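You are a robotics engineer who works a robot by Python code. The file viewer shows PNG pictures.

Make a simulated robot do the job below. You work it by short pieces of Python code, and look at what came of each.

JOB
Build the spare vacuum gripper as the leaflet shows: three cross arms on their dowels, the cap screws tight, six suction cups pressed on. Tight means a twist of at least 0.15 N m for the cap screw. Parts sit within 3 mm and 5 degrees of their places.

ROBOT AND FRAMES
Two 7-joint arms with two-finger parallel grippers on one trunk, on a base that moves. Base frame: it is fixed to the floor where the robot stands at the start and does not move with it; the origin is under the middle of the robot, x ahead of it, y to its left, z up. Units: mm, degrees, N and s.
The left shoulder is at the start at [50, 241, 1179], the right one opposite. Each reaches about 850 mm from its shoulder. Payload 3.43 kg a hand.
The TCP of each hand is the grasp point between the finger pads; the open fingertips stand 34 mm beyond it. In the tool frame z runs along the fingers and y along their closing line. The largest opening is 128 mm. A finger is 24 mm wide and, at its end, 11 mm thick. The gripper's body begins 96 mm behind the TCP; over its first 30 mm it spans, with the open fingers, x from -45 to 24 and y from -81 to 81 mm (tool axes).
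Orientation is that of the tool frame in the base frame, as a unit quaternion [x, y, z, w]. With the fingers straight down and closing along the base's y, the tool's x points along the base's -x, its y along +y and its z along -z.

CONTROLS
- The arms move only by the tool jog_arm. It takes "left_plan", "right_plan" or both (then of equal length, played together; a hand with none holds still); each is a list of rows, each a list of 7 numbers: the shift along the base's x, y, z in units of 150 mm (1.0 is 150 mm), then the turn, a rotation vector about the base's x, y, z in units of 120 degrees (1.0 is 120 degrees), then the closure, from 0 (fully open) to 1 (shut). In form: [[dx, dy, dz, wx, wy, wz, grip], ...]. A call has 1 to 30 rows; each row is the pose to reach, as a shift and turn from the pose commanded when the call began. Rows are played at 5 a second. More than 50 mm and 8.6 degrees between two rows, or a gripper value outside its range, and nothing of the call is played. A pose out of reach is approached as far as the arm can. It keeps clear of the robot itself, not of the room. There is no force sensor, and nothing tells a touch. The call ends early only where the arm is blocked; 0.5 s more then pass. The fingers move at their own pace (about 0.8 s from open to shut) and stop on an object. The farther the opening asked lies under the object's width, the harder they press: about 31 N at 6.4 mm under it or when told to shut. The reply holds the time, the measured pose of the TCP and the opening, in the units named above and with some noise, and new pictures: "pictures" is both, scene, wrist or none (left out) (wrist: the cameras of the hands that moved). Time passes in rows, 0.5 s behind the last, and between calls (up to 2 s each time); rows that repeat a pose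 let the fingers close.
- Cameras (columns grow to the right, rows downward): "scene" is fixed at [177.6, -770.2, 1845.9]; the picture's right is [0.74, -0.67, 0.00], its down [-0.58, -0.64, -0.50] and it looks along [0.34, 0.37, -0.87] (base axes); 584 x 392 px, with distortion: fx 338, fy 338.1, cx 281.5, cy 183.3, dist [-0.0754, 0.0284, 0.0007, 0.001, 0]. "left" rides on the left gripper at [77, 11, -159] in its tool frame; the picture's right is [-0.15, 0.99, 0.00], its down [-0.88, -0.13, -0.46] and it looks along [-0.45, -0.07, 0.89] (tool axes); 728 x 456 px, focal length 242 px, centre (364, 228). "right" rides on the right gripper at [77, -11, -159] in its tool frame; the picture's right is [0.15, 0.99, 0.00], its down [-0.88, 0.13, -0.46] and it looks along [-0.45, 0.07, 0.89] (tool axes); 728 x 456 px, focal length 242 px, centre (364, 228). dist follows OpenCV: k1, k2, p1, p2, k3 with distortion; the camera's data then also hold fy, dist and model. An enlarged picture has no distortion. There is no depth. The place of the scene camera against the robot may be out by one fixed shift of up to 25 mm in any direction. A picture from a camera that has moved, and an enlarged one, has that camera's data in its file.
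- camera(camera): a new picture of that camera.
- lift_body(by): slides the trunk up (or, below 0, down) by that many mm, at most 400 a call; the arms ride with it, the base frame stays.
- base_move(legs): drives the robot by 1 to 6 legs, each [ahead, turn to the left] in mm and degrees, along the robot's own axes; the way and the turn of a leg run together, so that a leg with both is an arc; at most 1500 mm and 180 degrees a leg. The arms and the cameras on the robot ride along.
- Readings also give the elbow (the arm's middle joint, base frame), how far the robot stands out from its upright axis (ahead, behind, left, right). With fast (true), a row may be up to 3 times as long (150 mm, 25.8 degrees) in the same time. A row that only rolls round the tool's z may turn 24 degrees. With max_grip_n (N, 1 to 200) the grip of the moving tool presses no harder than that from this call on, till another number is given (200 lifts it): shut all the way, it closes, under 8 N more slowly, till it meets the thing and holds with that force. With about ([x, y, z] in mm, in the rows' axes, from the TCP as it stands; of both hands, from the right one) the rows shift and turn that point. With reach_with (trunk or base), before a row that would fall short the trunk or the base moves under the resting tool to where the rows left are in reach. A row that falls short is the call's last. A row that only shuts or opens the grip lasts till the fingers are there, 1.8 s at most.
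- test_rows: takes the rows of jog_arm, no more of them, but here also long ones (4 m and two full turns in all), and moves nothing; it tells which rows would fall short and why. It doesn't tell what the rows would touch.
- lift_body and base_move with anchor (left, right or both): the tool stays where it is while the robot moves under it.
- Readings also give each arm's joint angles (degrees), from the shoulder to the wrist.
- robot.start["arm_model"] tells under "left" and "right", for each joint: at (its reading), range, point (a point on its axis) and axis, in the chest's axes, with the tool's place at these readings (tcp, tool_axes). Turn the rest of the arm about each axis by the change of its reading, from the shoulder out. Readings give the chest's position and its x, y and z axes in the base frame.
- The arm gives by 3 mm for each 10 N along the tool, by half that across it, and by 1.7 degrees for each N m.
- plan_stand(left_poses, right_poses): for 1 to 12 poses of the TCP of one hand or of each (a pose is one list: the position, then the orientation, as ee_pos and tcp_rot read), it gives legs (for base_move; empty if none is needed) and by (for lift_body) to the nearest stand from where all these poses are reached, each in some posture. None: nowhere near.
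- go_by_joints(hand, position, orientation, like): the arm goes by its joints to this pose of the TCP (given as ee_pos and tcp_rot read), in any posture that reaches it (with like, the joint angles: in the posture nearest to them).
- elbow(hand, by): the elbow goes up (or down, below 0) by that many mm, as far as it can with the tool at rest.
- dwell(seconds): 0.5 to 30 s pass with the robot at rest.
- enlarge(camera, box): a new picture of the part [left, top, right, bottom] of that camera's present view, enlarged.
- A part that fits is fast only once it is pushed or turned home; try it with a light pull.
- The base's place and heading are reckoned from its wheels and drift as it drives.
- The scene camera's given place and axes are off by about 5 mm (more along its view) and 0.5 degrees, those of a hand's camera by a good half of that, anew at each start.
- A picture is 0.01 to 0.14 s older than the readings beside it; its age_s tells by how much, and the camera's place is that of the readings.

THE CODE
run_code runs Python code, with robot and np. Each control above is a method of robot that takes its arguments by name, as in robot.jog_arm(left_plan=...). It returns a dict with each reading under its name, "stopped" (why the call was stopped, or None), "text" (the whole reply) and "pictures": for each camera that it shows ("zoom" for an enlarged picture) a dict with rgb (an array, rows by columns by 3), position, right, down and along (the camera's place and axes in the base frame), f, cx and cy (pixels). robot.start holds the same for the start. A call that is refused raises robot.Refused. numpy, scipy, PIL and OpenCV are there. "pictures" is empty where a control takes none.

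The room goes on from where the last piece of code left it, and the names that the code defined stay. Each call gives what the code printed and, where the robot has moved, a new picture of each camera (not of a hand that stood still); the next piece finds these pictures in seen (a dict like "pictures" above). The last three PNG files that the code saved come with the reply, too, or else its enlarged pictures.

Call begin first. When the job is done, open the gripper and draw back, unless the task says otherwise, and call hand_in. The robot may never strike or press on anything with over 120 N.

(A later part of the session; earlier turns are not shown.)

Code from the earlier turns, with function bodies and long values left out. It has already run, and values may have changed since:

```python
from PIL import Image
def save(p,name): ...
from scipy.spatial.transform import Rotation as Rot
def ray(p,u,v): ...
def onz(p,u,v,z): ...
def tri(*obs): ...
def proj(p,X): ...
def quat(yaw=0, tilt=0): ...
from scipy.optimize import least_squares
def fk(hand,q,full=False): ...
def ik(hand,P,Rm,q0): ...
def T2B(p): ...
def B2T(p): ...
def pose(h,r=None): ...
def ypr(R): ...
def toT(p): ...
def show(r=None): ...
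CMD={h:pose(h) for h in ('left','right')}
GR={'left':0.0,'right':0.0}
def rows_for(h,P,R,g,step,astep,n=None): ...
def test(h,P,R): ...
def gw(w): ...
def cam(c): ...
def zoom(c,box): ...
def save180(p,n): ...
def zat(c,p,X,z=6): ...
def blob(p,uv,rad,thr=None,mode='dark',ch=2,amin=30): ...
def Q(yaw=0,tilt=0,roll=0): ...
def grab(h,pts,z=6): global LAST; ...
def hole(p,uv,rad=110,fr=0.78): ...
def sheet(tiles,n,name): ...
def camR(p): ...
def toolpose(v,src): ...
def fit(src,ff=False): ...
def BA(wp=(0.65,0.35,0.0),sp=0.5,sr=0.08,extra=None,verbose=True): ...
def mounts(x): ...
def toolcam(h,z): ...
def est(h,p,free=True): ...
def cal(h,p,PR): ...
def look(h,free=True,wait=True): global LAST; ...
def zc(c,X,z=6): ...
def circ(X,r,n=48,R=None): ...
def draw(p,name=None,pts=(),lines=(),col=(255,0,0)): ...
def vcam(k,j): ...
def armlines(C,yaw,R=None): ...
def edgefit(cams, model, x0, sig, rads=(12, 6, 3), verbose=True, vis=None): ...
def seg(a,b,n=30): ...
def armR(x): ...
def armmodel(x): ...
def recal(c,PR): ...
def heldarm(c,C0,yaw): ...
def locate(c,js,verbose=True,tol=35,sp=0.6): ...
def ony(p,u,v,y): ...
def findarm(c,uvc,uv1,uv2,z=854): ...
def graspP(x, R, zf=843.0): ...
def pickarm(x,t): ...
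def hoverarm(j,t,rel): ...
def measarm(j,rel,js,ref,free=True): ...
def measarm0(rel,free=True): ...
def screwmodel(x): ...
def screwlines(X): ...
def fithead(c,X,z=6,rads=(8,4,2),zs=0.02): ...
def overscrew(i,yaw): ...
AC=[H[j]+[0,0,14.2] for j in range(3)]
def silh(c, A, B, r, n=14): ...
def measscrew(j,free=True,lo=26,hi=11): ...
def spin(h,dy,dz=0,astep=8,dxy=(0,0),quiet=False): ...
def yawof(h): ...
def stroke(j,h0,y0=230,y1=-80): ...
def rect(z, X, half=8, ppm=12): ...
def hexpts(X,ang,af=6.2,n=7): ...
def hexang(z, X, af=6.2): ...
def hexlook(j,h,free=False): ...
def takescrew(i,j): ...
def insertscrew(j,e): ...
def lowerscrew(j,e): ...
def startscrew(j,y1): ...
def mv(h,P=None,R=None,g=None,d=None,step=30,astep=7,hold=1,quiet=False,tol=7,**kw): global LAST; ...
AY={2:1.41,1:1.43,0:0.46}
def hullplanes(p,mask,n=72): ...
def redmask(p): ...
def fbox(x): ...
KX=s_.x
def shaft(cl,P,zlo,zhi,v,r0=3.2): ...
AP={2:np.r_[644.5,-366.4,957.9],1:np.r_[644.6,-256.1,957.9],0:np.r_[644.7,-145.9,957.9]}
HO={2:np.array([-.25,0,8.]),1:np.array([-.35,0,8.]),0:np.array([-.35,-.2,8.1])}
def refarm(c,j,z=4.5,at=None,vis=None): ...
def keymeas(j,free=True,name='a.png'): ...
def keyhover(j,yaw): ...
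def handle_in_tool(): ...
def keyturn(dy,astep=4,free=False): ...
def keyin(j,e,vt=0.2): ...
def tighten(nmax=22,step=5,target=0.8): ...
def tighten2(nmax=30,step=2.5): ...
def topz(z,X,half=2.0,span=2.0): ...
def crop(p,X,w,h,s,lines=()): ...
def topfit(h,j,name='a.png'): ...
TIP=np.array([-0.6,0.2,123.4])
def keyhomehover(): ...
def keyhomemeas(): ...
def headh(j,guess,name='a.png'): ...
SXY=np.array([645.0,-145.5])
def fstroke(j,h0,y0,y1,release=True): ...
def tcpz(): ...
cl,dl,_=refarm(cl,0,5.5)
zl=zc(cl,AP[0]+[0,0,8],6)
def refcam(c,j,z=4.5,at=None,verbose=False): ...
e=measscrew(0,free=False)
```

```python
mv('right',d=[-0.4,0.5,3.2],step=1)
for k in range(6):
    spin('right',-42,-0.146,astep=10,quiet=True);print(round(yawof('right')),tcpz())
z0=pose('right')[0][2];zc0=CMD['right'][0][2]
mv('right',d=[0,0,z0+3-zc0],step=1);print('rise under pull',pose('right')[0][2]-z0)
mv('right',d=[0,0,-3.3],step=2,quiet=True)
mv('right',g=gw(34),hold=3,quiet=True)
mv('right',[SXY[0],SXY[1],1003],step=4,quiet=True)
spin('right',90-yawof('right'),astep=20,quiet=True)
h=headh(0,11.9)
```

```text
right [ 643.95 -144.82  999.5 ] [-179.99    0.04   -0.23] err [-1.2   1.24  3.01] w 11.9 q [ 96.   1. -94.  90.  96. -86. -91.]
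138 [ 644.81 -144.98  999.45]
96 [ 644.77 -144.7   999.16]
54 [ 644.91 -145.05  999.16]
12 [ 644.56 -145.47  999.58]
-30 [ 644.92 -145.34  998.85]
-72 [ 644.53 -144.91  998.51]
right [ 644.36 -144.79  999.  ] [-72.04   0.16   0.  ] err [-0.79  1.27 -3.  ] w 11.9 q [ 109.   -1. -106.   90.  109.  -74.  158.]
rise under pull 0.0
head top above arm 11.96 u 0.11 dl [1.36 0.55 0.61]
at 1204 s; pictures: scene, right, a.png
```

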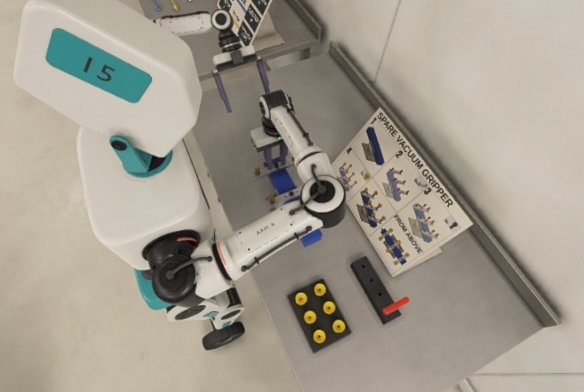

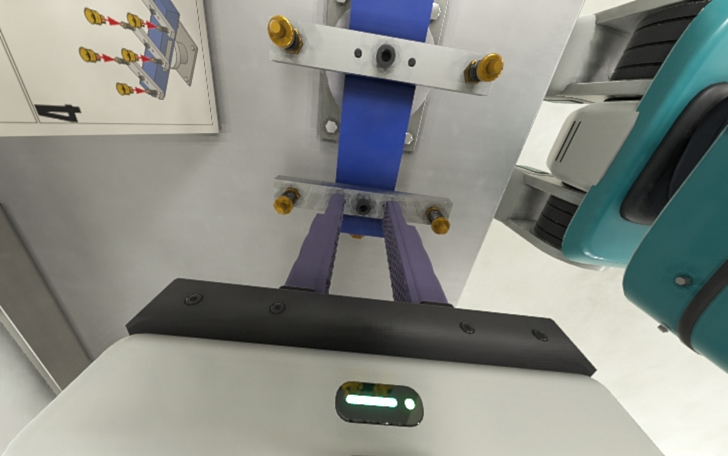

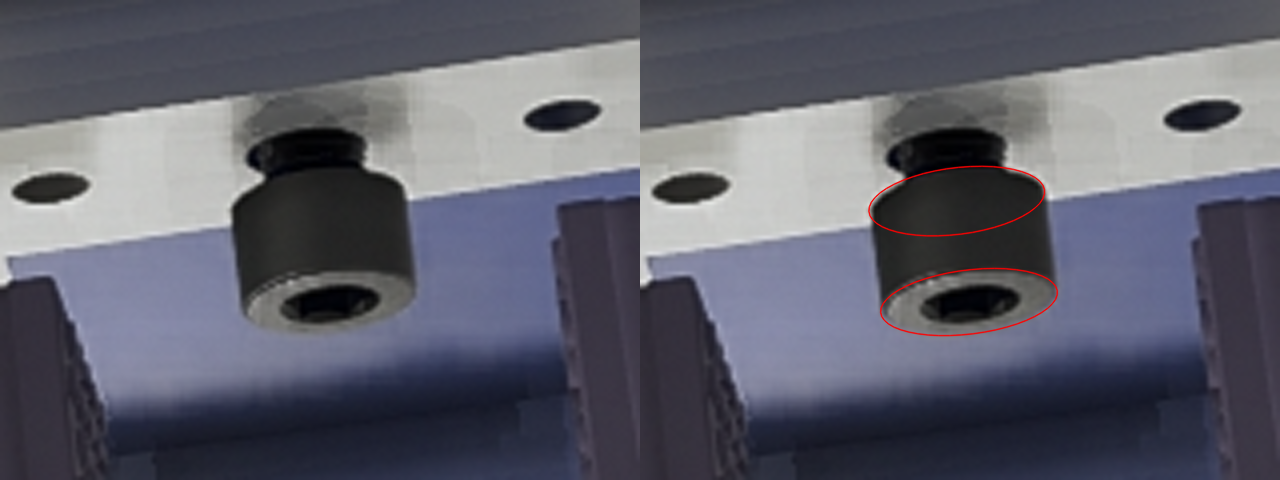

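```python
SXY=np.array([645.2,-145.3])
for k in range(4): h=fstroke(0,h,236,-68)
mv('right',d=[0,0,45],step=15,quiet=True)
mv('right',[AP[0][0]+77,AP[0][1]+11,1048],Q(0),g=gw(60),quiet=True)
x,X=topfit('right',0,'b.png')
```

```text
right [ 643.47 -144.66  997.8 ] [-123.88    0.22    0.29] err [-1.73  0.64  0.94] w 11.4 q [  93.    1.  -91.   90.   93.  -89. -147.]
right [ 644.16 -146.12  998.1 ] [134.6   -0.38   0.17] err [-1.04 -0.82  1.59] w 11.4 q [ 94.   1. -93.  90.  94. -88. -46.]
right [ 643.56 -145.89  997.7 ] [33.02 -0.27 -0.31] err [-1.64 -0.59  1.55] w 11.4 q [ 96.   1. -95.  90.  96. -86.  56.]
right [ 644.64 -145.33  996.6 ] [-67.91   0.16  -0.17] err [-0.56 -0.03  0.8 ] w 11.3 q [ 99.   0. -98.  90.  99. -82. 156.]
head top above arm 10.9 u 0.12 dl [1.36 0.32 0.55]
right [ 643.79 -144.03  996.6 ] [-123.88    0.15    0.07] err [-1.41  1.27  0.8 ] w 11.7 q [  92.    1.  -91.   90.   92.  -90. -147.]
right [ 643.67 -143.96  996.2 ] [134.6   -0.22   0.13] err [-1.53  1.34  0.75] w 11.6 q [ 90.   1. -89.  90.  90. -91. -46.]
right [ 643.57 -144.63  996.2 ] [33.26 -0.13 -0.1 ] err [-1.63  0.67  1.1 ] w 11.6 q [ 94.   1. -94.  90.  94. -87.  56.]
right [ 643.38 -144.69  995.8 ] [-68.07   0.33   0.15] err [-1.82  0.61  1.05] w 11.6 q [ 98.   1. -96.  90.  97. -84. 157.]
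head top above arm 9.78 u 0.12 dl [1.31 0.32 0.52]
right [ 644.36 -144.47  996.5 ] [-123.99    0.25    0.03] err [-0.84  0.83  0.94] w 11.8 q [  90.    1.  -89.   90.   90.  -92. -147.]
right [ 645.62 -146.06  995.9 ] [134.6   -0.32   0.07] err [ 0.42 -0.76  0.7 ] w 11.8 q [ 88.   1. -86.  90.  87. -94. -46.]
right [ 643.5  -146.33  995.4 ] [33.6  -0.03 -0.23] err [-1.7  -1.03  0.55] w 11.8 q [ 84.   1. -83.  90.  84. -98.  55.]
right [ 644.1  -144.98  997.2 ] [-67.83  -0.32   0.01] err [-1.1   0.32  2.7 ] w 11.7 q [  80.    0.  -79.   90.   80. -101.  156.]
head top above arm 8.88 u 0.22 dl [1.18 0.32 0.62]
right [ 645.53 -143.24  997.6 ] [-123.99    0.07    0.22] err [0.33 2.06 2.04] w 10.7 q [  87.    1.  -85.   90.   86.  -95. -147.]
right [ 645.97 -145.84  996.5 ] [134.44  -0.26  -0.02] err [ 0.77 -0.54  1.3 ] w 10.7 q [ 85.   1. -84.  90.  85. -96. -46.]
right [ 643.25 -145.57  996.3 ] [33.49 -0.29 -0.42] err [-1.95 -0.27  1.45] w 10.7 q [ 83.   0. -81.  90.  82. -99.  55.]
right [ 644.08 -144.25  996.  ] [-67.83  -0.08  -0.08] err [-1.12  1.05  1.5 ] w 10.7 q [  82.    0.  -80.   90.   82. -100.  156.]
head top above arm 8.01 u 0.21 dl [1.13 0.22 0.6 ]
fit [ 644.21 -146.74  957.93    0.31   -0.     -0.  ] n 216 med px 0.3
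arm yaw 0.30863139414695673 head-arm [ 0.33 -0.41  8.2 ] hex (np.float64(55.0), np.float32(1.34))
at 1276 s; pictures: scene, right, a.png, b.png
```

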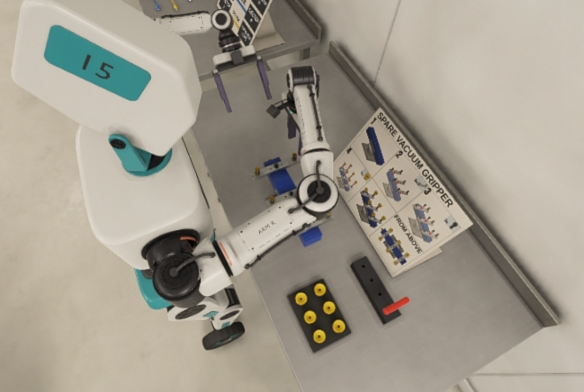

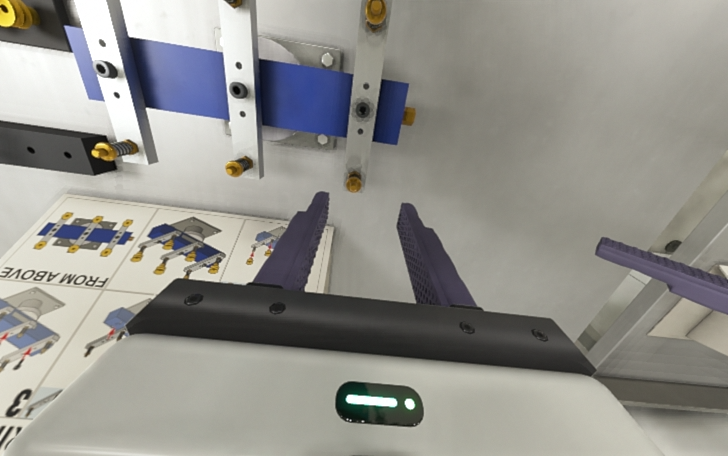

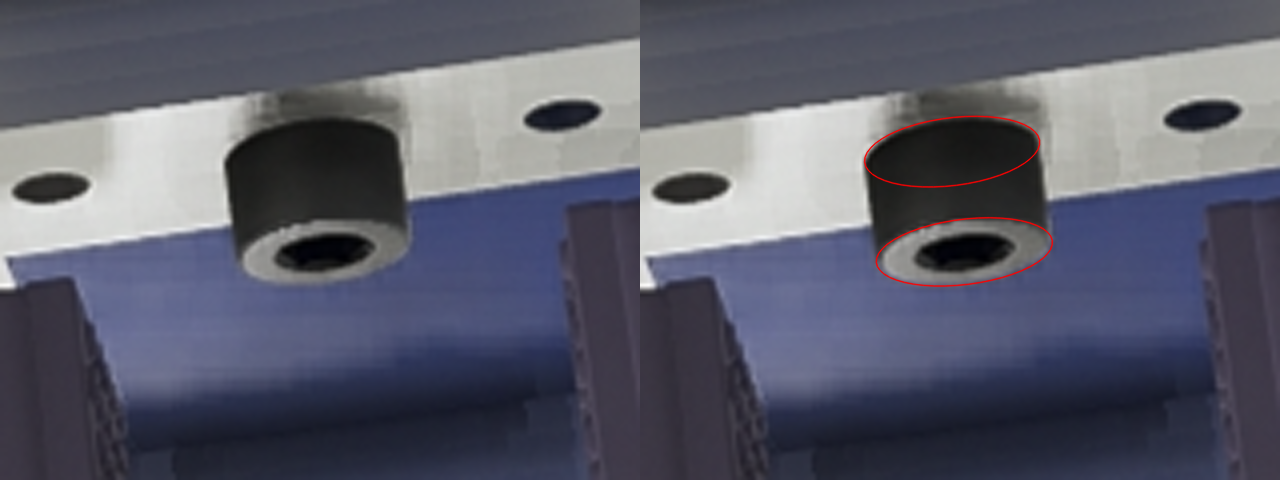

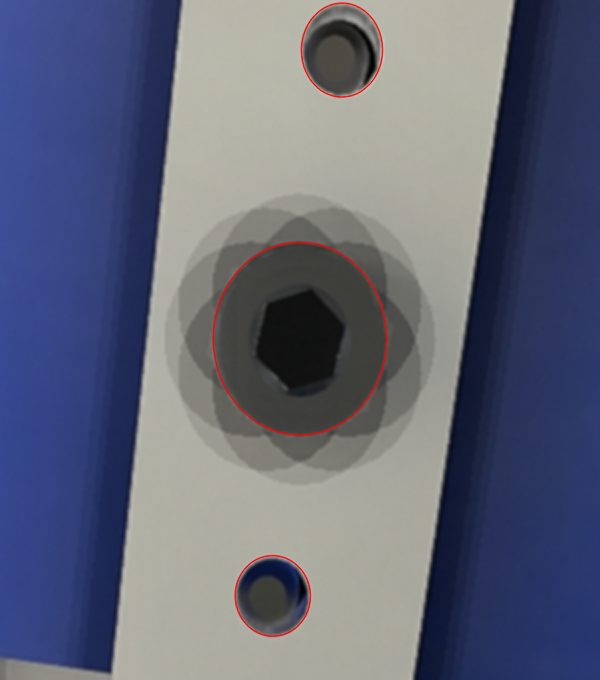

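```python
AP[0]=np.r_[644.6,-146.2,957.9];AY[0]=0.35;HO[0]=np.array([0.4,-0.35,8.0])
def handlefit():
    c=look('right');z=zc(c,KX[:3],2.5);pl=hullplanes(z,redmask(z))
    def f(x):
        N=Rot.from_euler('Z',x[2],degrees=True).inv().apply(pl[:,:3]);return pl[:,:3]@np.r_[x[:2],KX[2]]+np.abs(N)@(KX[6:9]-KX[9])+KX[9]-pl[:,3]
    s_=least_squares(f,np.r_[KX[:2],0.5],loss='soft_l1',f_scale=.3);print('handle',s_.x,np.std(s_.fun).round(2),'d',s_.x[:2]-c['PR'][0][:2]);save(z,'a.png');return s_.x,s_.x[:2]-c['PR'][0][:2]
mv('right',[720,-500,1070],quiet=True)
mv('right',[754,-665.5,1040],Q(0.3),g=gw(45))
xk,d=handlefit()
```

```text
right [ 751.61 -664.07 1041.1 ] [ 0.01 -0.    0.  ] err [-2.39  1.43  1.1 ] w 44.5 q [  81.   63.  -66.   80.   83. -105.   16.]
handle [ 748.25 -664.22    0.98] 0.2 d [-4.59  0.37]
at 1281 s; pictures: scene, right, a.png
```

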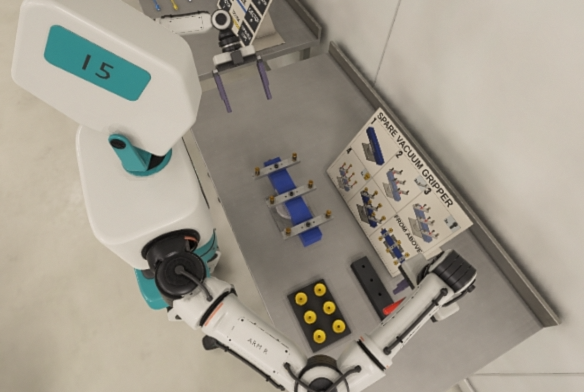

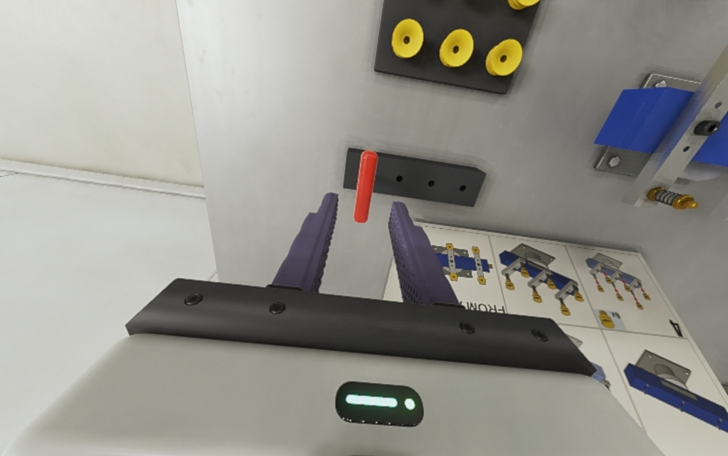

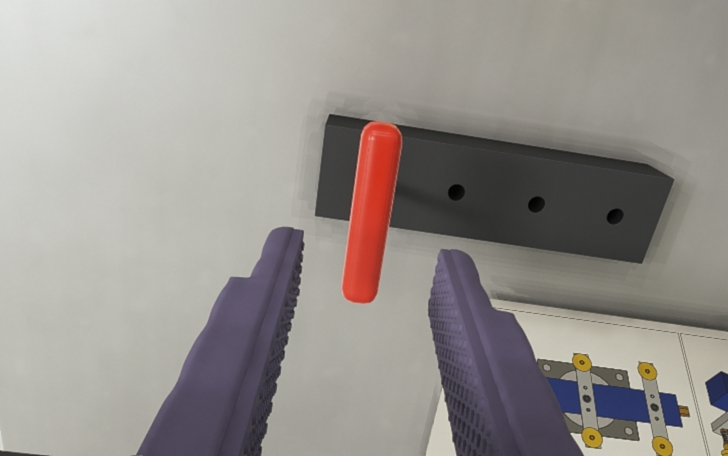

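```python
print(pose('right'),pose('left'))
```

```text
(array([ 751.64, -664.16, 1041.  ]), Rotation.from_matrix(array([[-1.  , -0.01, -0.  ],
                            [-0.01,  1.  , -0.  ],
                            [ 0.  , -0.  , -1.  ]]))) (array([ 644.73,   84.29, 1062.  ]), Rotation.from_matrix(array([[ 0.01,  1.  , -0.  ],
                            [ 0.71, -0.01, -0.7 ],
                            [-0.7 ,  0.  , -0.71]])))
at 1281 s; pictures: none, as the robot has not moved
```

```python
print(CMD['right'][0],ypr(CMD['right'][1]),GR,KX,TIP)
x,d=handlefit()
c=look('right');save(c,'b.png')
p=robot.camera(camera='scene')['pictures']['scene'];Image.fromarray(np.asarray(p['rgb']).astype('uint8')).resize((1168,784),Image.BICUBIC).save('c.png')
```

```text
[ 754.  -665.5 1040. ] [ 0.3 -0.   0. ] {'left': 0.0, 'right': 0.6484375} [ 754.09 -665.09  957.86    0.59   -0.66    5.8    37.12    7.56    9.2     5.28] [ -0.6   0.2 123.4]
handle [ 748.27 -664.28    1.05] 0.19 d [-4.52  0.37]
at 1282 s; pictures: scene, a.png, b.png, c.png
```

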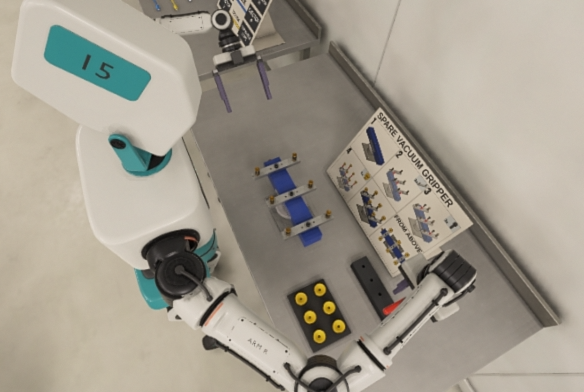

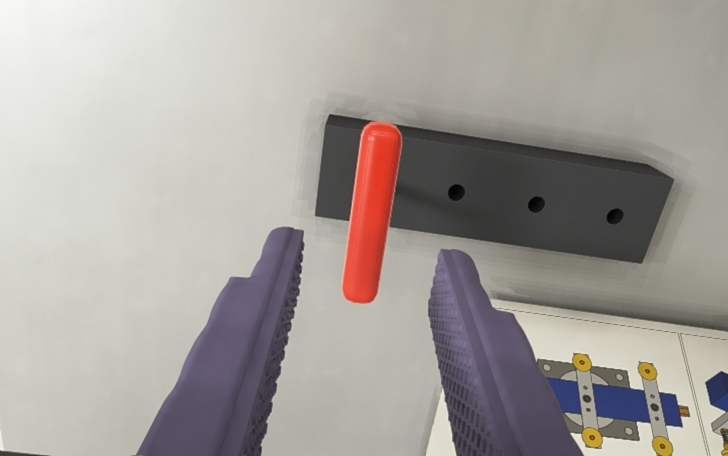

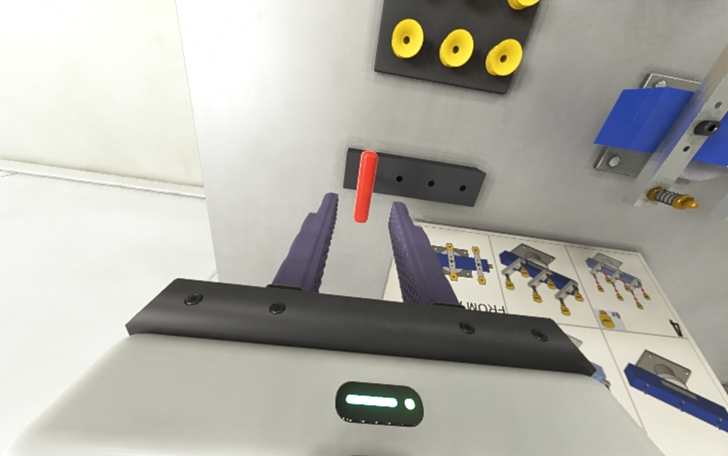

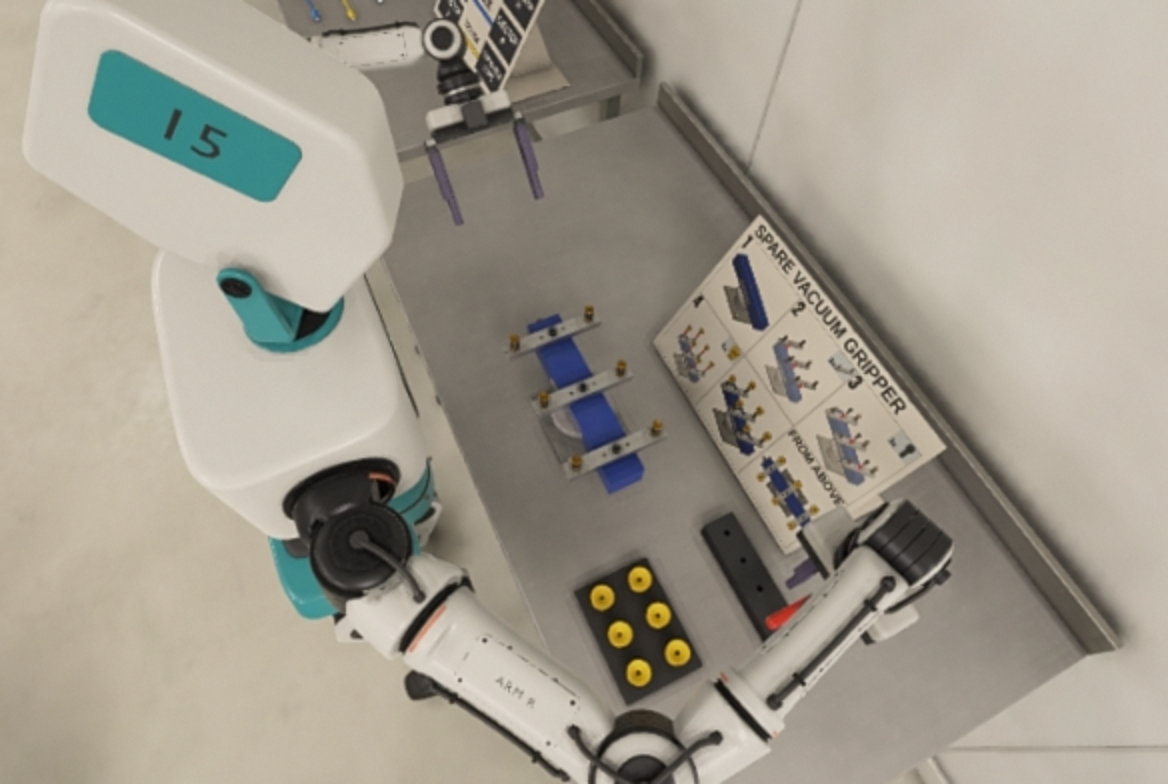

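```python
R=Q(0.8,3.3,0);tz=R.apply([0,0,1]);G=np.array([748.3,-664.5,957.9])-10*tz
mv('right',G-60*tz,R,quiet=True)
mv('right',G-0*tz,R,step=12)
c=look('right');print(c['PR'][0],ypr(c['PR'][1]),'target',G);print(handle_in_tool());save(c,'a.png')
```

```text
right [ 746.4  -662.62  969.  ] [ 1.05  3.39 -0.18] err [-1.32  1.89  1.12] w 44.5 q [ 77.  68. -76.  87.  84. -89.  17.]
[ 746.9  -663.41  968.43] [ 0.96  3.34 -0.1 ] target [ 747.72 -664.51  967.88]
[-0.3  -0.86  0.16 10.49]
at 1285 s; pictures: scene, right, a.png
```

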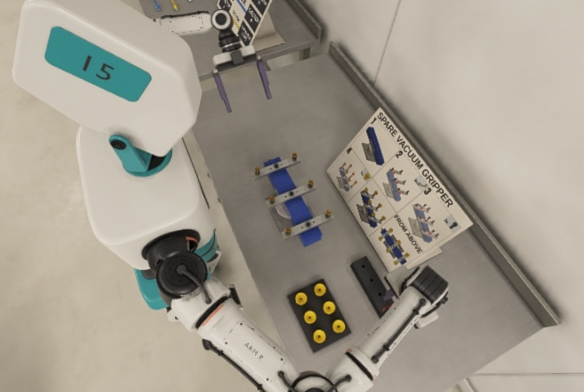

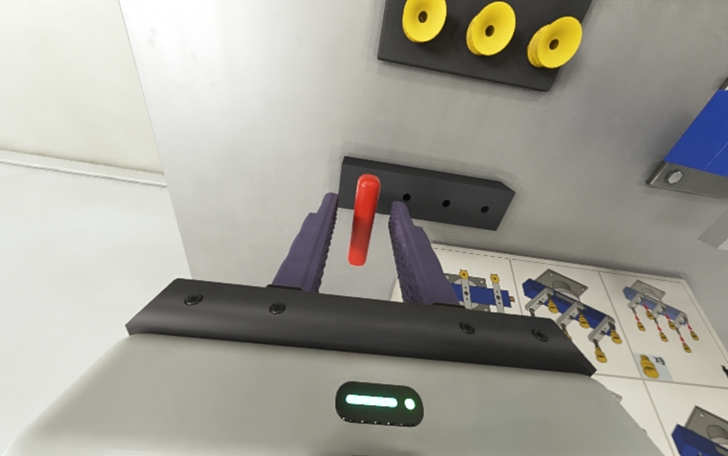

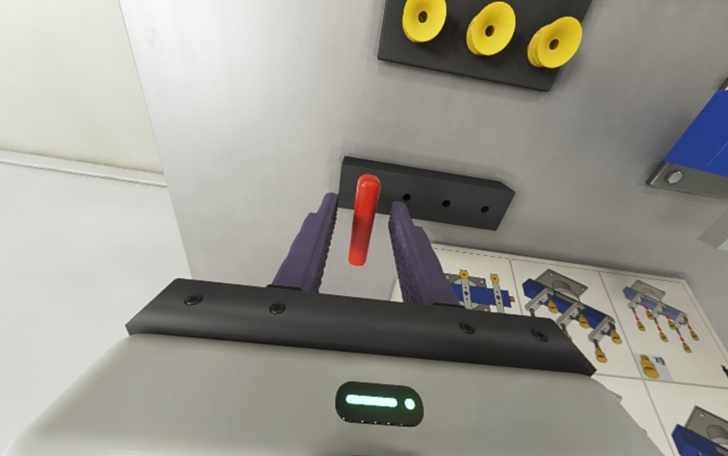

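```python
mv('right',g=gw(22),hold=2,quiet=True,max_grip_n=200)
mv('right',g=1,hold=4)
print(handle_in_tool())
mv('right',d=-45*tz,step=5)
mv('right',[748,-660,1100],Q(0.3),step=20)
print(handle_in_tool())
mv('right',[700,-400,1140],Q(0.3))
```

```text
right [ 745.92 -663.41  969.3 ] [ 1.06  3.29 -0.32] err [-1.8   1.1   1.42] w 14.8 q [ 77.  68. -76.  87.  84. -89.  17.]
[-0.32  0.07 -0.55 10.7 ]
right [ 742.85 -664.95 1013.6 ] [ 0.94  3.26 -0.08] err [-2.28 -0.4   0.79] w 14.8 q [ 81.  68. -73.  87.  85. -95.  17.]
right [ 747.3  -658.33 1099.9 ] [ 0.59  0.13 -0.1 ] err [-0.7   1.67 -0.1 ] w 14.8 q [  91.   62.  -69.   79.   86. -111.   16.]
[-0.36  0.11 -0.56 10.89]
right [ 697.77 -399.45 1138.1 ] [ 0.59  0.13 -0.1 ] err [-2.23  0.55 -1.9 ] w 14.8 q [ 107.   41.  -84.  100.  106. -104.   61.]
at 1294 s; pictures: scene, right, 2712_zoom.png, 2715_zoom.png
```

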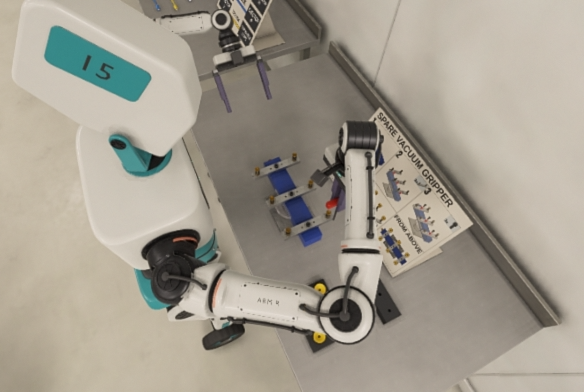

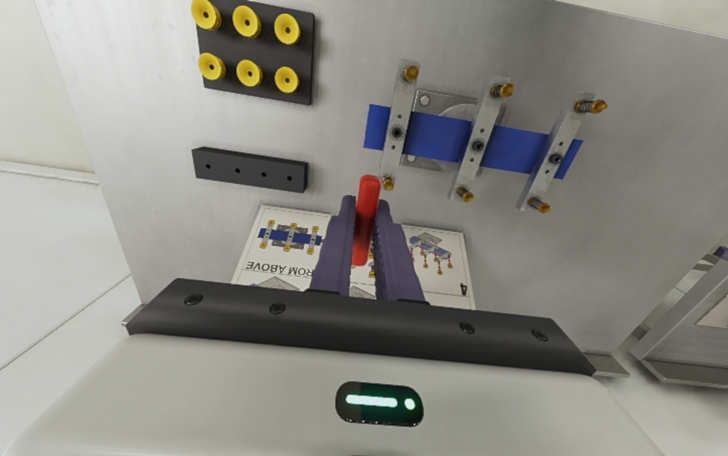

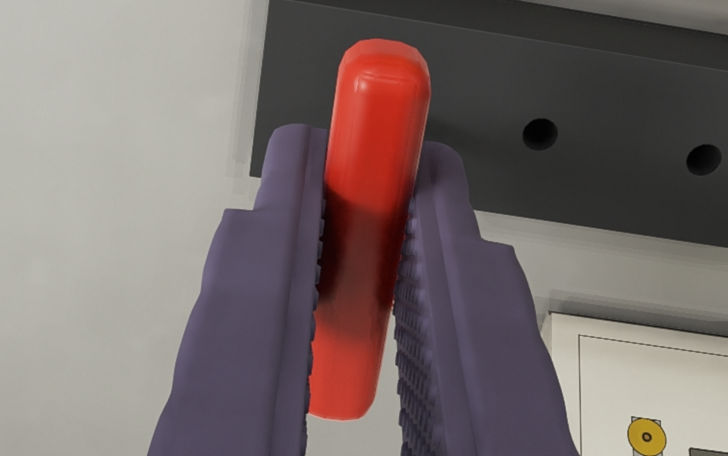

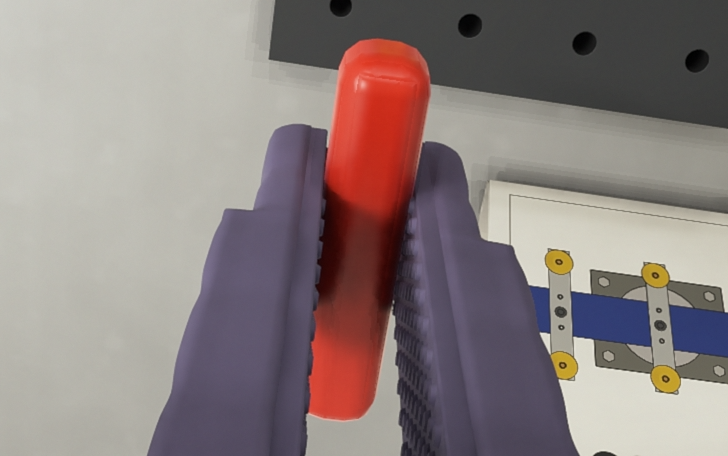

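```python
mv('left',[645,25,1062],Q(-90,32),quiet=True)
mv('right',[645,-146,1140],Q(0),quiet=True)
mv('right',[645,-146,1108],Q(0),step=15)
def tipmeas():
    cr=look('right',free=True);cl=look('left',wait=False);P,R=cr['PR']
    T=P+R.apply(TIP)
    x,zl,L=shaft(cl,T,T[2]+2,T[2]+30,T[1])
    print('yaw',ypr(R),'T',T,'shaft u',x,'diff',(x[0]-T[0]).round(2))
    return crop(zl,T+[0,0,12],150,300,2,L+[circ([x[0],T[1],T[2]],3)]),x[0]-T[0],ypr(R)[0]
ims=[];res=[]
i,d,y=tipmeas();ims.append(i);res.append((y,d))
sheet(ims,1,'a.png')
```

```text
right [ 644.36 -145.1  1107.  ] [0.14 0.23 0.04] err [-0.64  0.9  -1.  ] w 14.8 q [106.   1. -86.  86. 106. -95.  87.]
yaw [0.07 0.16 0.04] T [ 645.43 -145.8   984.46] shaft u [645.12   2.93   0.  ] diff -0.3
at 1298 s; pictures: scene, right, left, a.png
```

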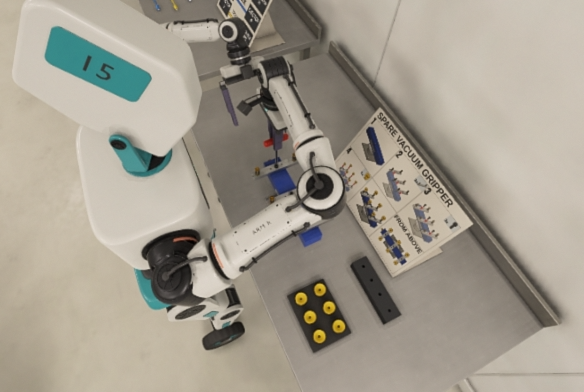

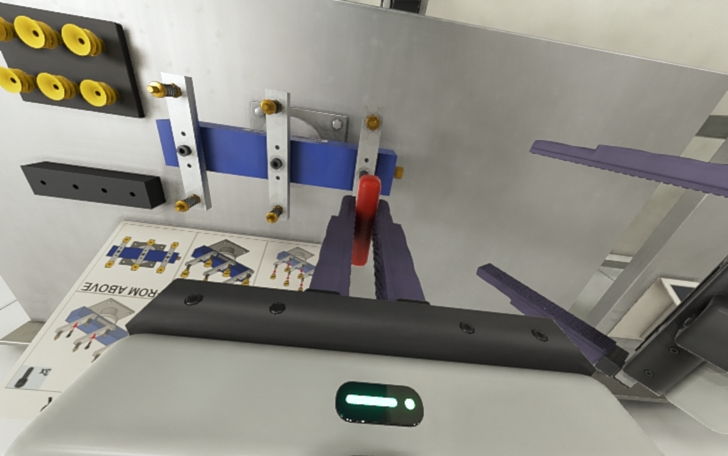

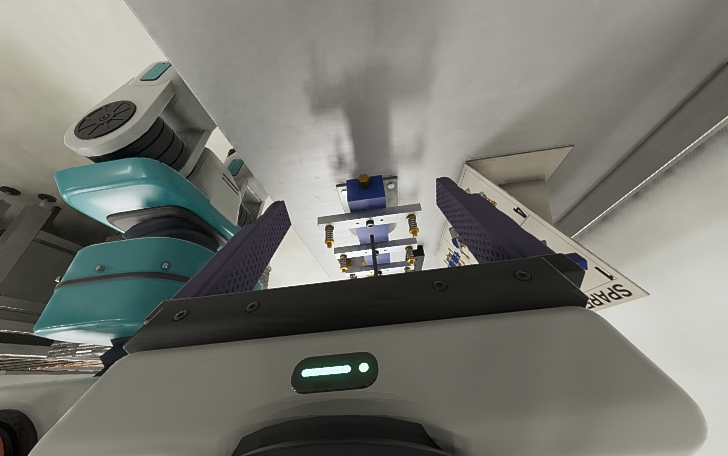

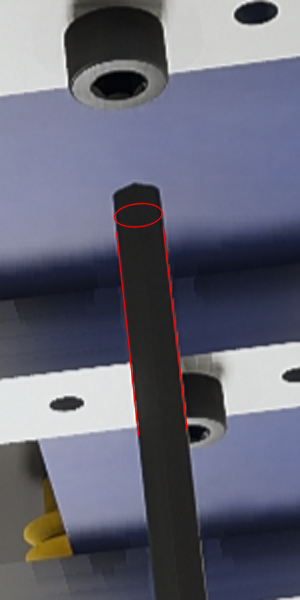

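```python
def tipmeas():
    cr=look('right',free=True);cl=look('left',wait=False);P,R=cr['PR']
    cl,dl,ay=refarm(cl,0,5.0)
    T=P+R.apply(TIP)
    x,zl,L=shaft(cl,T,T[2]+2,T[2]+30,T[1])
    print('yaw',ypr(R),'T',T,'shaft u',x,'diff',(x[0]-T[0]).round(2),'dl',dl)
    return crop(zl,T+[0,0,-2],100,150,4,L+[circ([x[0],T[1],T[2]],3),circ(AP[0]+HO[0],6.45)]),x[0]-T[0],ypr(R)[0]
ims=[];res=[]
i,d,y=tipmeas();ims.append(i);res.append((y,d))
for dy in (90,90):
    spin('right',dy,astep=15,quiet=True)
    i,d,y=tipmeas();ims.append(i);res.append((y,d))
sheet(ims,3,'a.png');print(res)
```

```text
yaw [0.07 0.16 0.04] T [ 645.46 -145.78  984.53] shaft u [645.78   2.9    0.  ] diff 0.32 dl [-0.52  1.8   0.03]
yaw [90.   -0.03 -0.17] T [ 644.67 -145.64  984.63] shaft u [645.05   3.34  -0.  ] diff 0.39 dl [-0.49  1.81  0.01]
yaw [179.93   0.04   0.06] T [ 643.71 -146.17  985.29] shaft u [643.2    2.91   0.  ] diff -0.51 dl [-0.51  1.83  0.01]
[(np.float64(0.07315051999421118), np.float64(0.3174350112385582)), (np.float64(90.00139950771587), np.float64(0.3882779954594753)), (np.float64(179.9322950310156), np.float64(-0.5121697044337452))]
at 1303 s; pictures: scene, right, a.png
```

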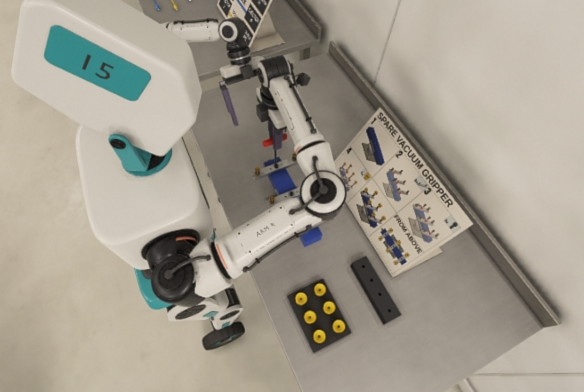

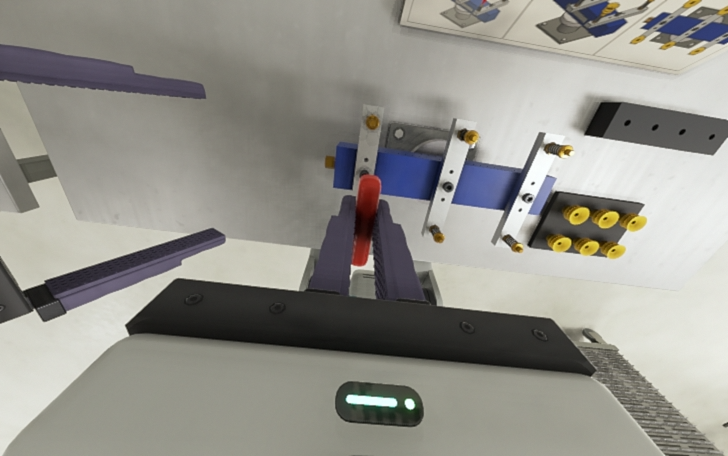

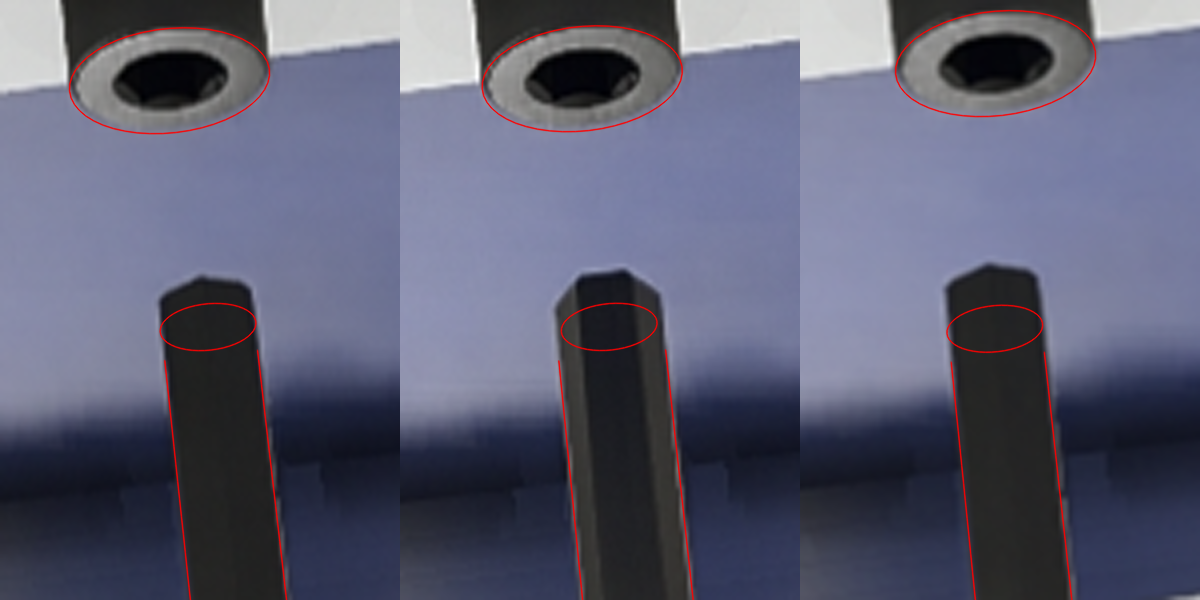

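```python
TIP=np.array([-1.0,-0.3,124.6])
e=keyhover(0,204.5);print(e)
```

```text
right [ 644.61 -146.18 1094.1 ] [-155.61    0.12    0.11] err [-1.43  0.23  0.6 ] w 14.8 q [  99.    0.  -80.   86.   98. -100. -116.]
dr [0.19 0.16 0.03] dl [-0.52  1.8   0.  ] head [0.42 0.11 8.  ] | tip-head (right cam) [-0.95  0.33  3.73]  u (left cam) -0.32 width 6.6 yaw [-155.6     0.      0.04]
[-0.32  0.33  3.73]
at 1306 s; pictures: scene, right, a.png
```

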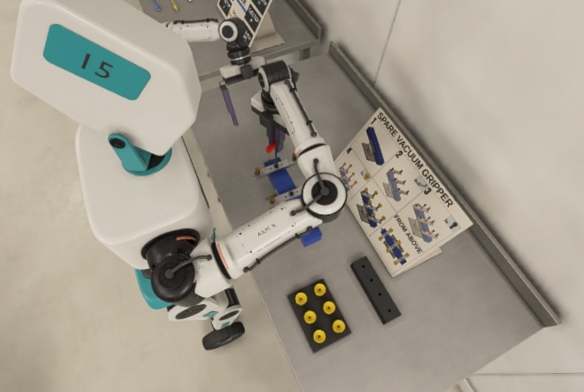

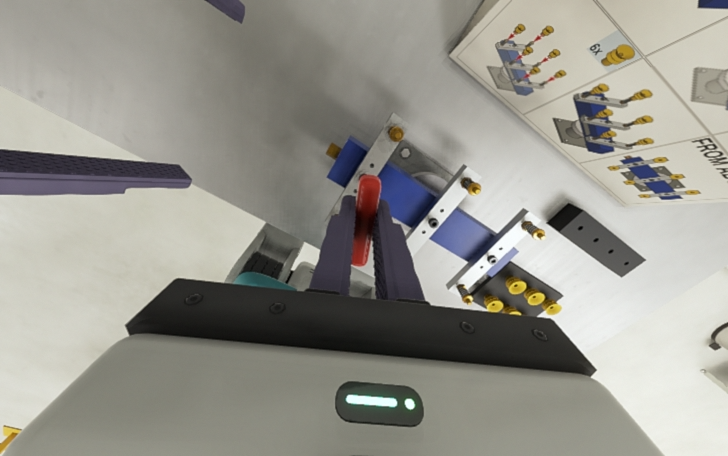

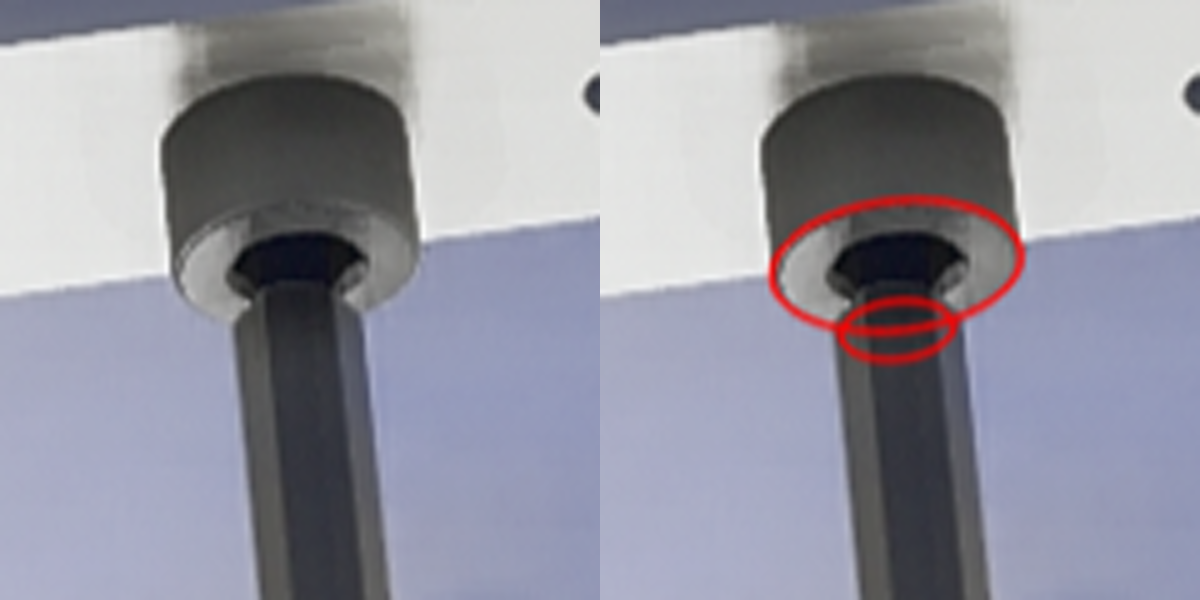

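```python
e=keyin(0,e,0);print(e)
```

```text
right [ 645.43 -145.17 1087.  ] [-155.61    0.01    0.11] err [-0.7   1.34  1.23] w 14.8 q [  98.    0.  -81.   87.   98. -100. -116.]
dr [0.59 0.53 0.  ] dl [-0.53  1.8  -0.  ] head [ 0.4  -0.08  8.  ] | tip-head (right cam) [-0.71  0.38 -3.31]  u (left cam) -0.06 width 6.6 yaw [-155.64    0.01    0.12]
[-0.06  0.38 -3.31] [ 646.13 -146.51 1085.77]
[-0.06  0.38 -3.31]
at 1309 s; pictures: scene, right, a.png
```

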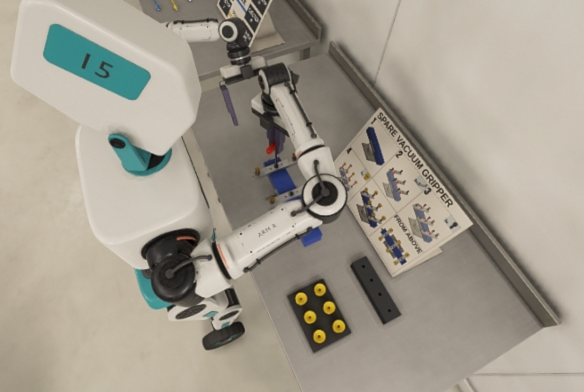

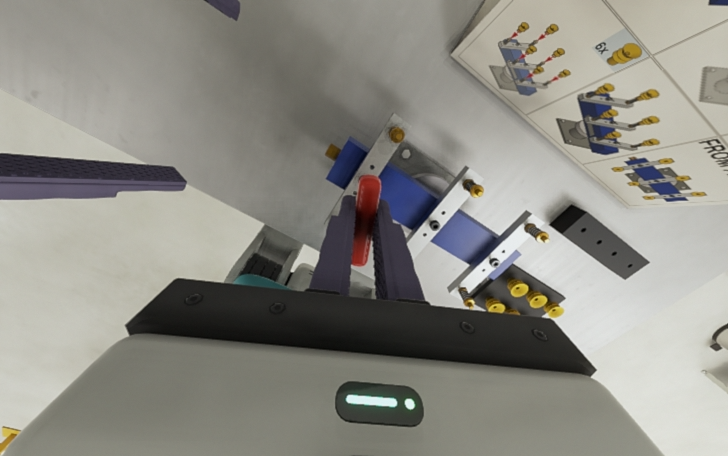

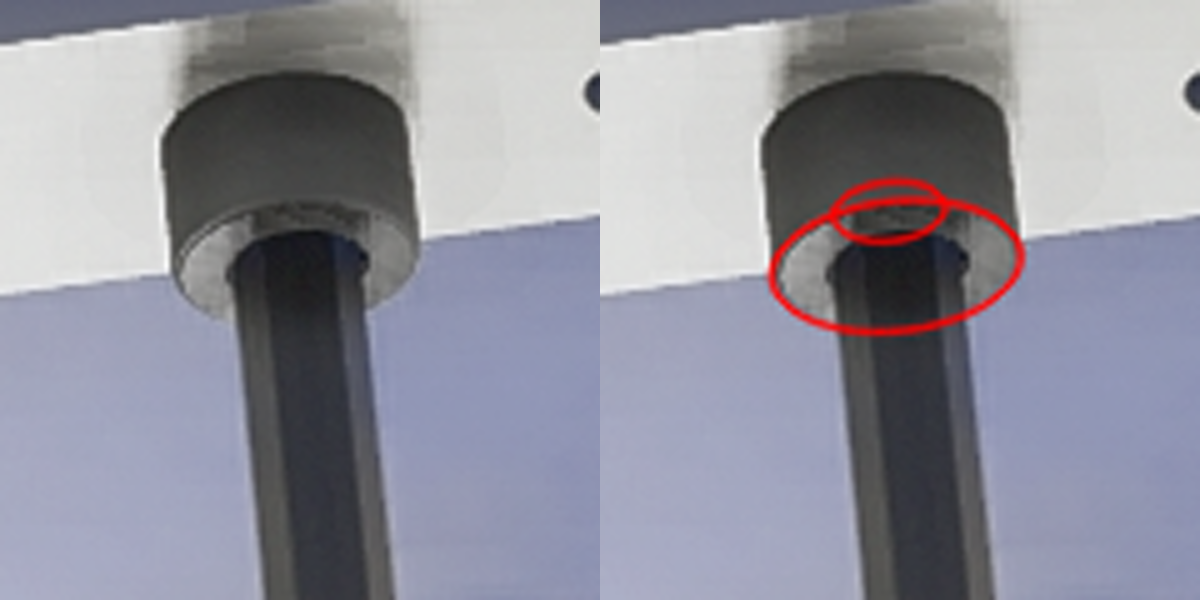

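```python
mv('right',d=[-0.3,0,-2],step=1)
print(tighten(nmax=16,step=3,target=0.8))
```

```text
right [ 644.79 -146.75 1086.6 ] [-155.73   -0.34    0.02] err [-1.04 -0.24  2.83] w 14.8 q [  98.    0.  -81.   87.   98. -100. -116.]
cmd 204.5 lag -0.15 w 14.8 handle in tool [-0.69  0.19 -0.55 11.17] key yaw 204.89 z 1086.8
cmd 201.5 lag -0.12 w 14.8 handle in tool [-0.64  0.18 -0.58 11.01] key yaw 201.97 z 1086.3
cmd 198.5 lag 0.05 w 14.8 handle in tool [-0.64  0.18 -0.51 11.05] key yaw 199.06 z 1086.9
cmd 195.5 lag 0.36 w 14.8 handle in tool [-0.66  0.21 -0.6  11.08] key yaw 196.46 z 1086.8
cmd 192.5 lag 0.62 w 14.8 handle in tool [-0.65  0.22 -0.64 11.09] key yaw 193.76 z 1086.9
cmd 189.5 lag 0.39 w 14.8 handle in tool [-0.63  0.21 -0.64 11.09] key yaw 190.53 z 1086.5
cmd 186.5 lag 0.56 w 14.8 handle in tool [-0.66  0.21 -0.7  11.11] key yaw 187.76 z 1086.9
cmd 183.5 lag 0.27 w 14.8 handle in tool [-0.6   0.2  -0.75 11.01] key yaw 184.52 z 1086.6
cmd 180.5 lag 0.69 w 14.8 handle in tool [-0.61  0.21 -0.77 11.02] key yaw 181.97 z 1086.9
cmd 177.5 lag 0.58 w 14.8 handle in tool [-0.61  0.2  -0.78 11.  ] key yaw 178.86 z 1087.1
cmd 174.5 lag 0.63 w 14.8 handle in tool [-0.6   0.22 -0.82 10.96] key yaw 175.96 z 1086.7
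cmd 171.5 lag 0.66 w 14.8 handle in tool [-0.54  0.23 -0.9  10.78] key yaw 173.06 z 1086.8
cmd 168.5 lag 0.64 w 14.8 handle in tool [-0.52  0.23 -0.9  10.67] key yaw 170.04 z 1087.2
cmd 165.5 lag 0.69 w 14.8 handle in tool [-0.58  0.26 -1.01 10.88] key yaw 167.20 z 1086.6
cmd 162.5 lag 0.85 w 14.8 handle in tool [-0.57  0.24 -1.06 10.83] key yaw 164.41 z 1086.7
cmd 159.5 lag 0.63 w 14.8 handle in tool [-0.55  0.24 -1.1  10.82] key yaw 161.23 z 1087.2
cmd 156.5 lag 0.78 w 14.8 handle in tool [-0.58  0.25 -1.1  10.89] key yaw 158.38 z 1086.6
False
at 1328 s; pictures: scene, right, 2824_zoom.png, 2828_zoom.png, 2832_zoom.png
```

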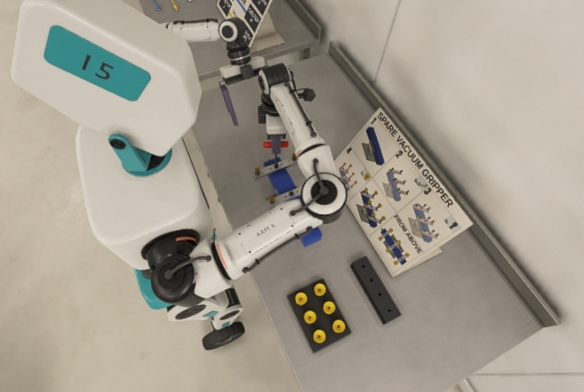

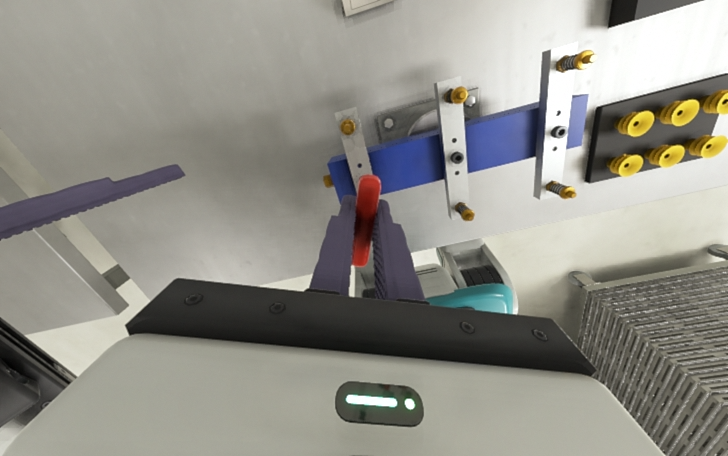

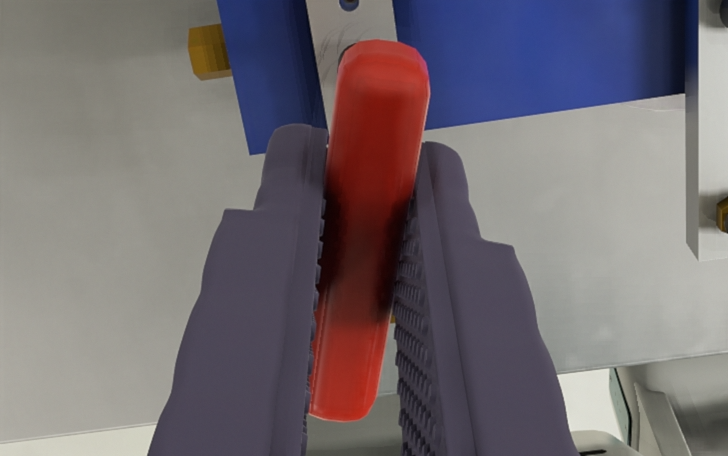

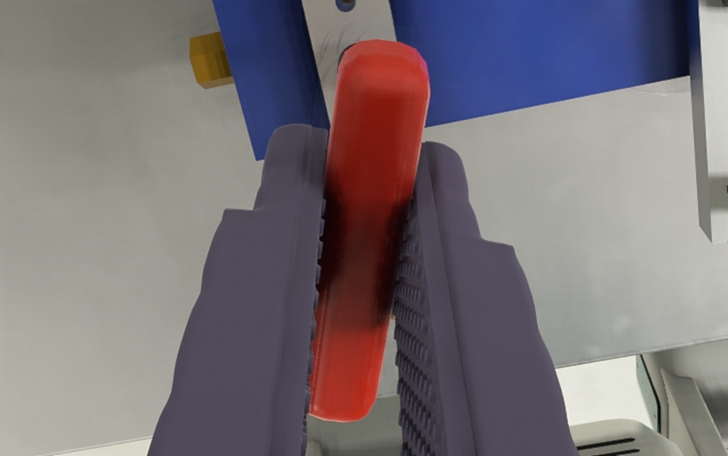

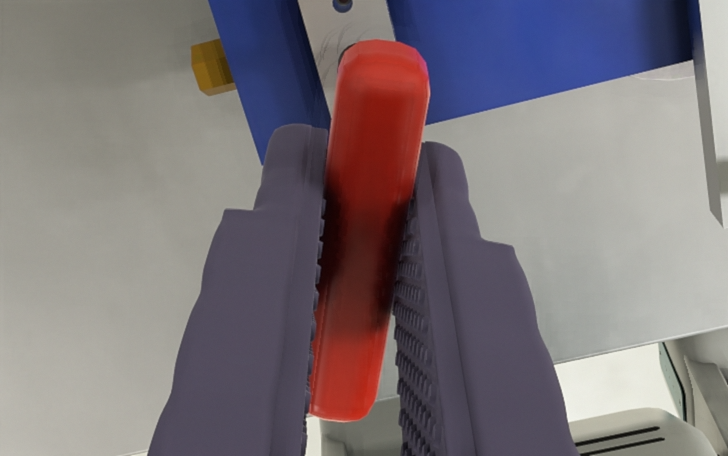

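```python
for k in range(8):
    l,hx=keyturn(-3.5)
    if l>1.3 or hx[2]<-1.7: break
e=keymeas(0,free=False)
```

```text
cmd 153.0 lag 0.85 w 14.8 handle in tool [-0.6   0.25 -1.09 10.95] key yaw 154.94 z 1086.9
cmd 149.5 lag 0.75 w 14.8 handle in tool [-0.62  0.21 -1.06 11.06] key yaw 151.31 z 1086.9
cmd 146.0 lag 0.89 w 14.8 handle in tool [-0.62  0.21 -1.1  11.07] key yaw 147.99 z 1087.4
cmd 142.5 lag 0.86 w 14.9 handle in tool [-0.65  0.18 -1.15 11.1 ] key yaw 144.51 z 1087.3
cmd 139.0 lag 1.23 w 14.9 handle in tool [-0.66  0.19 -1.16 11.12] key yaw 141.39 z 1087.3
cmd 135.5 lag 0.94 w 14.9 handle in tool [-0.66  0.19 -1.16 11.13] key yaw 137.60 z 1087.3
cmd 132.0 lag 0.92 w 14.9 handle in tool [-0.65  0.17 -1.18 11.13] key yaw 134.11 z 1087.2
cmd 128.5 lag 1.05 w 14.9 handle in tool [-0.68  0.17 -1.21 11.19] key yaw 130.76 z 1087.5
dr [-0.54  0.88  0.01] dl [-0.56  1.85 -0.01] head [ 0.41 -0.21  8.  ] | tip-head (right cam) [ 0.31  0.93 -3.03]  u (left cam) 0.05 width 6.37 yaw [129.55  -0.1   -0.15]
at 1337 s; pictures: scene, right, a.png
```

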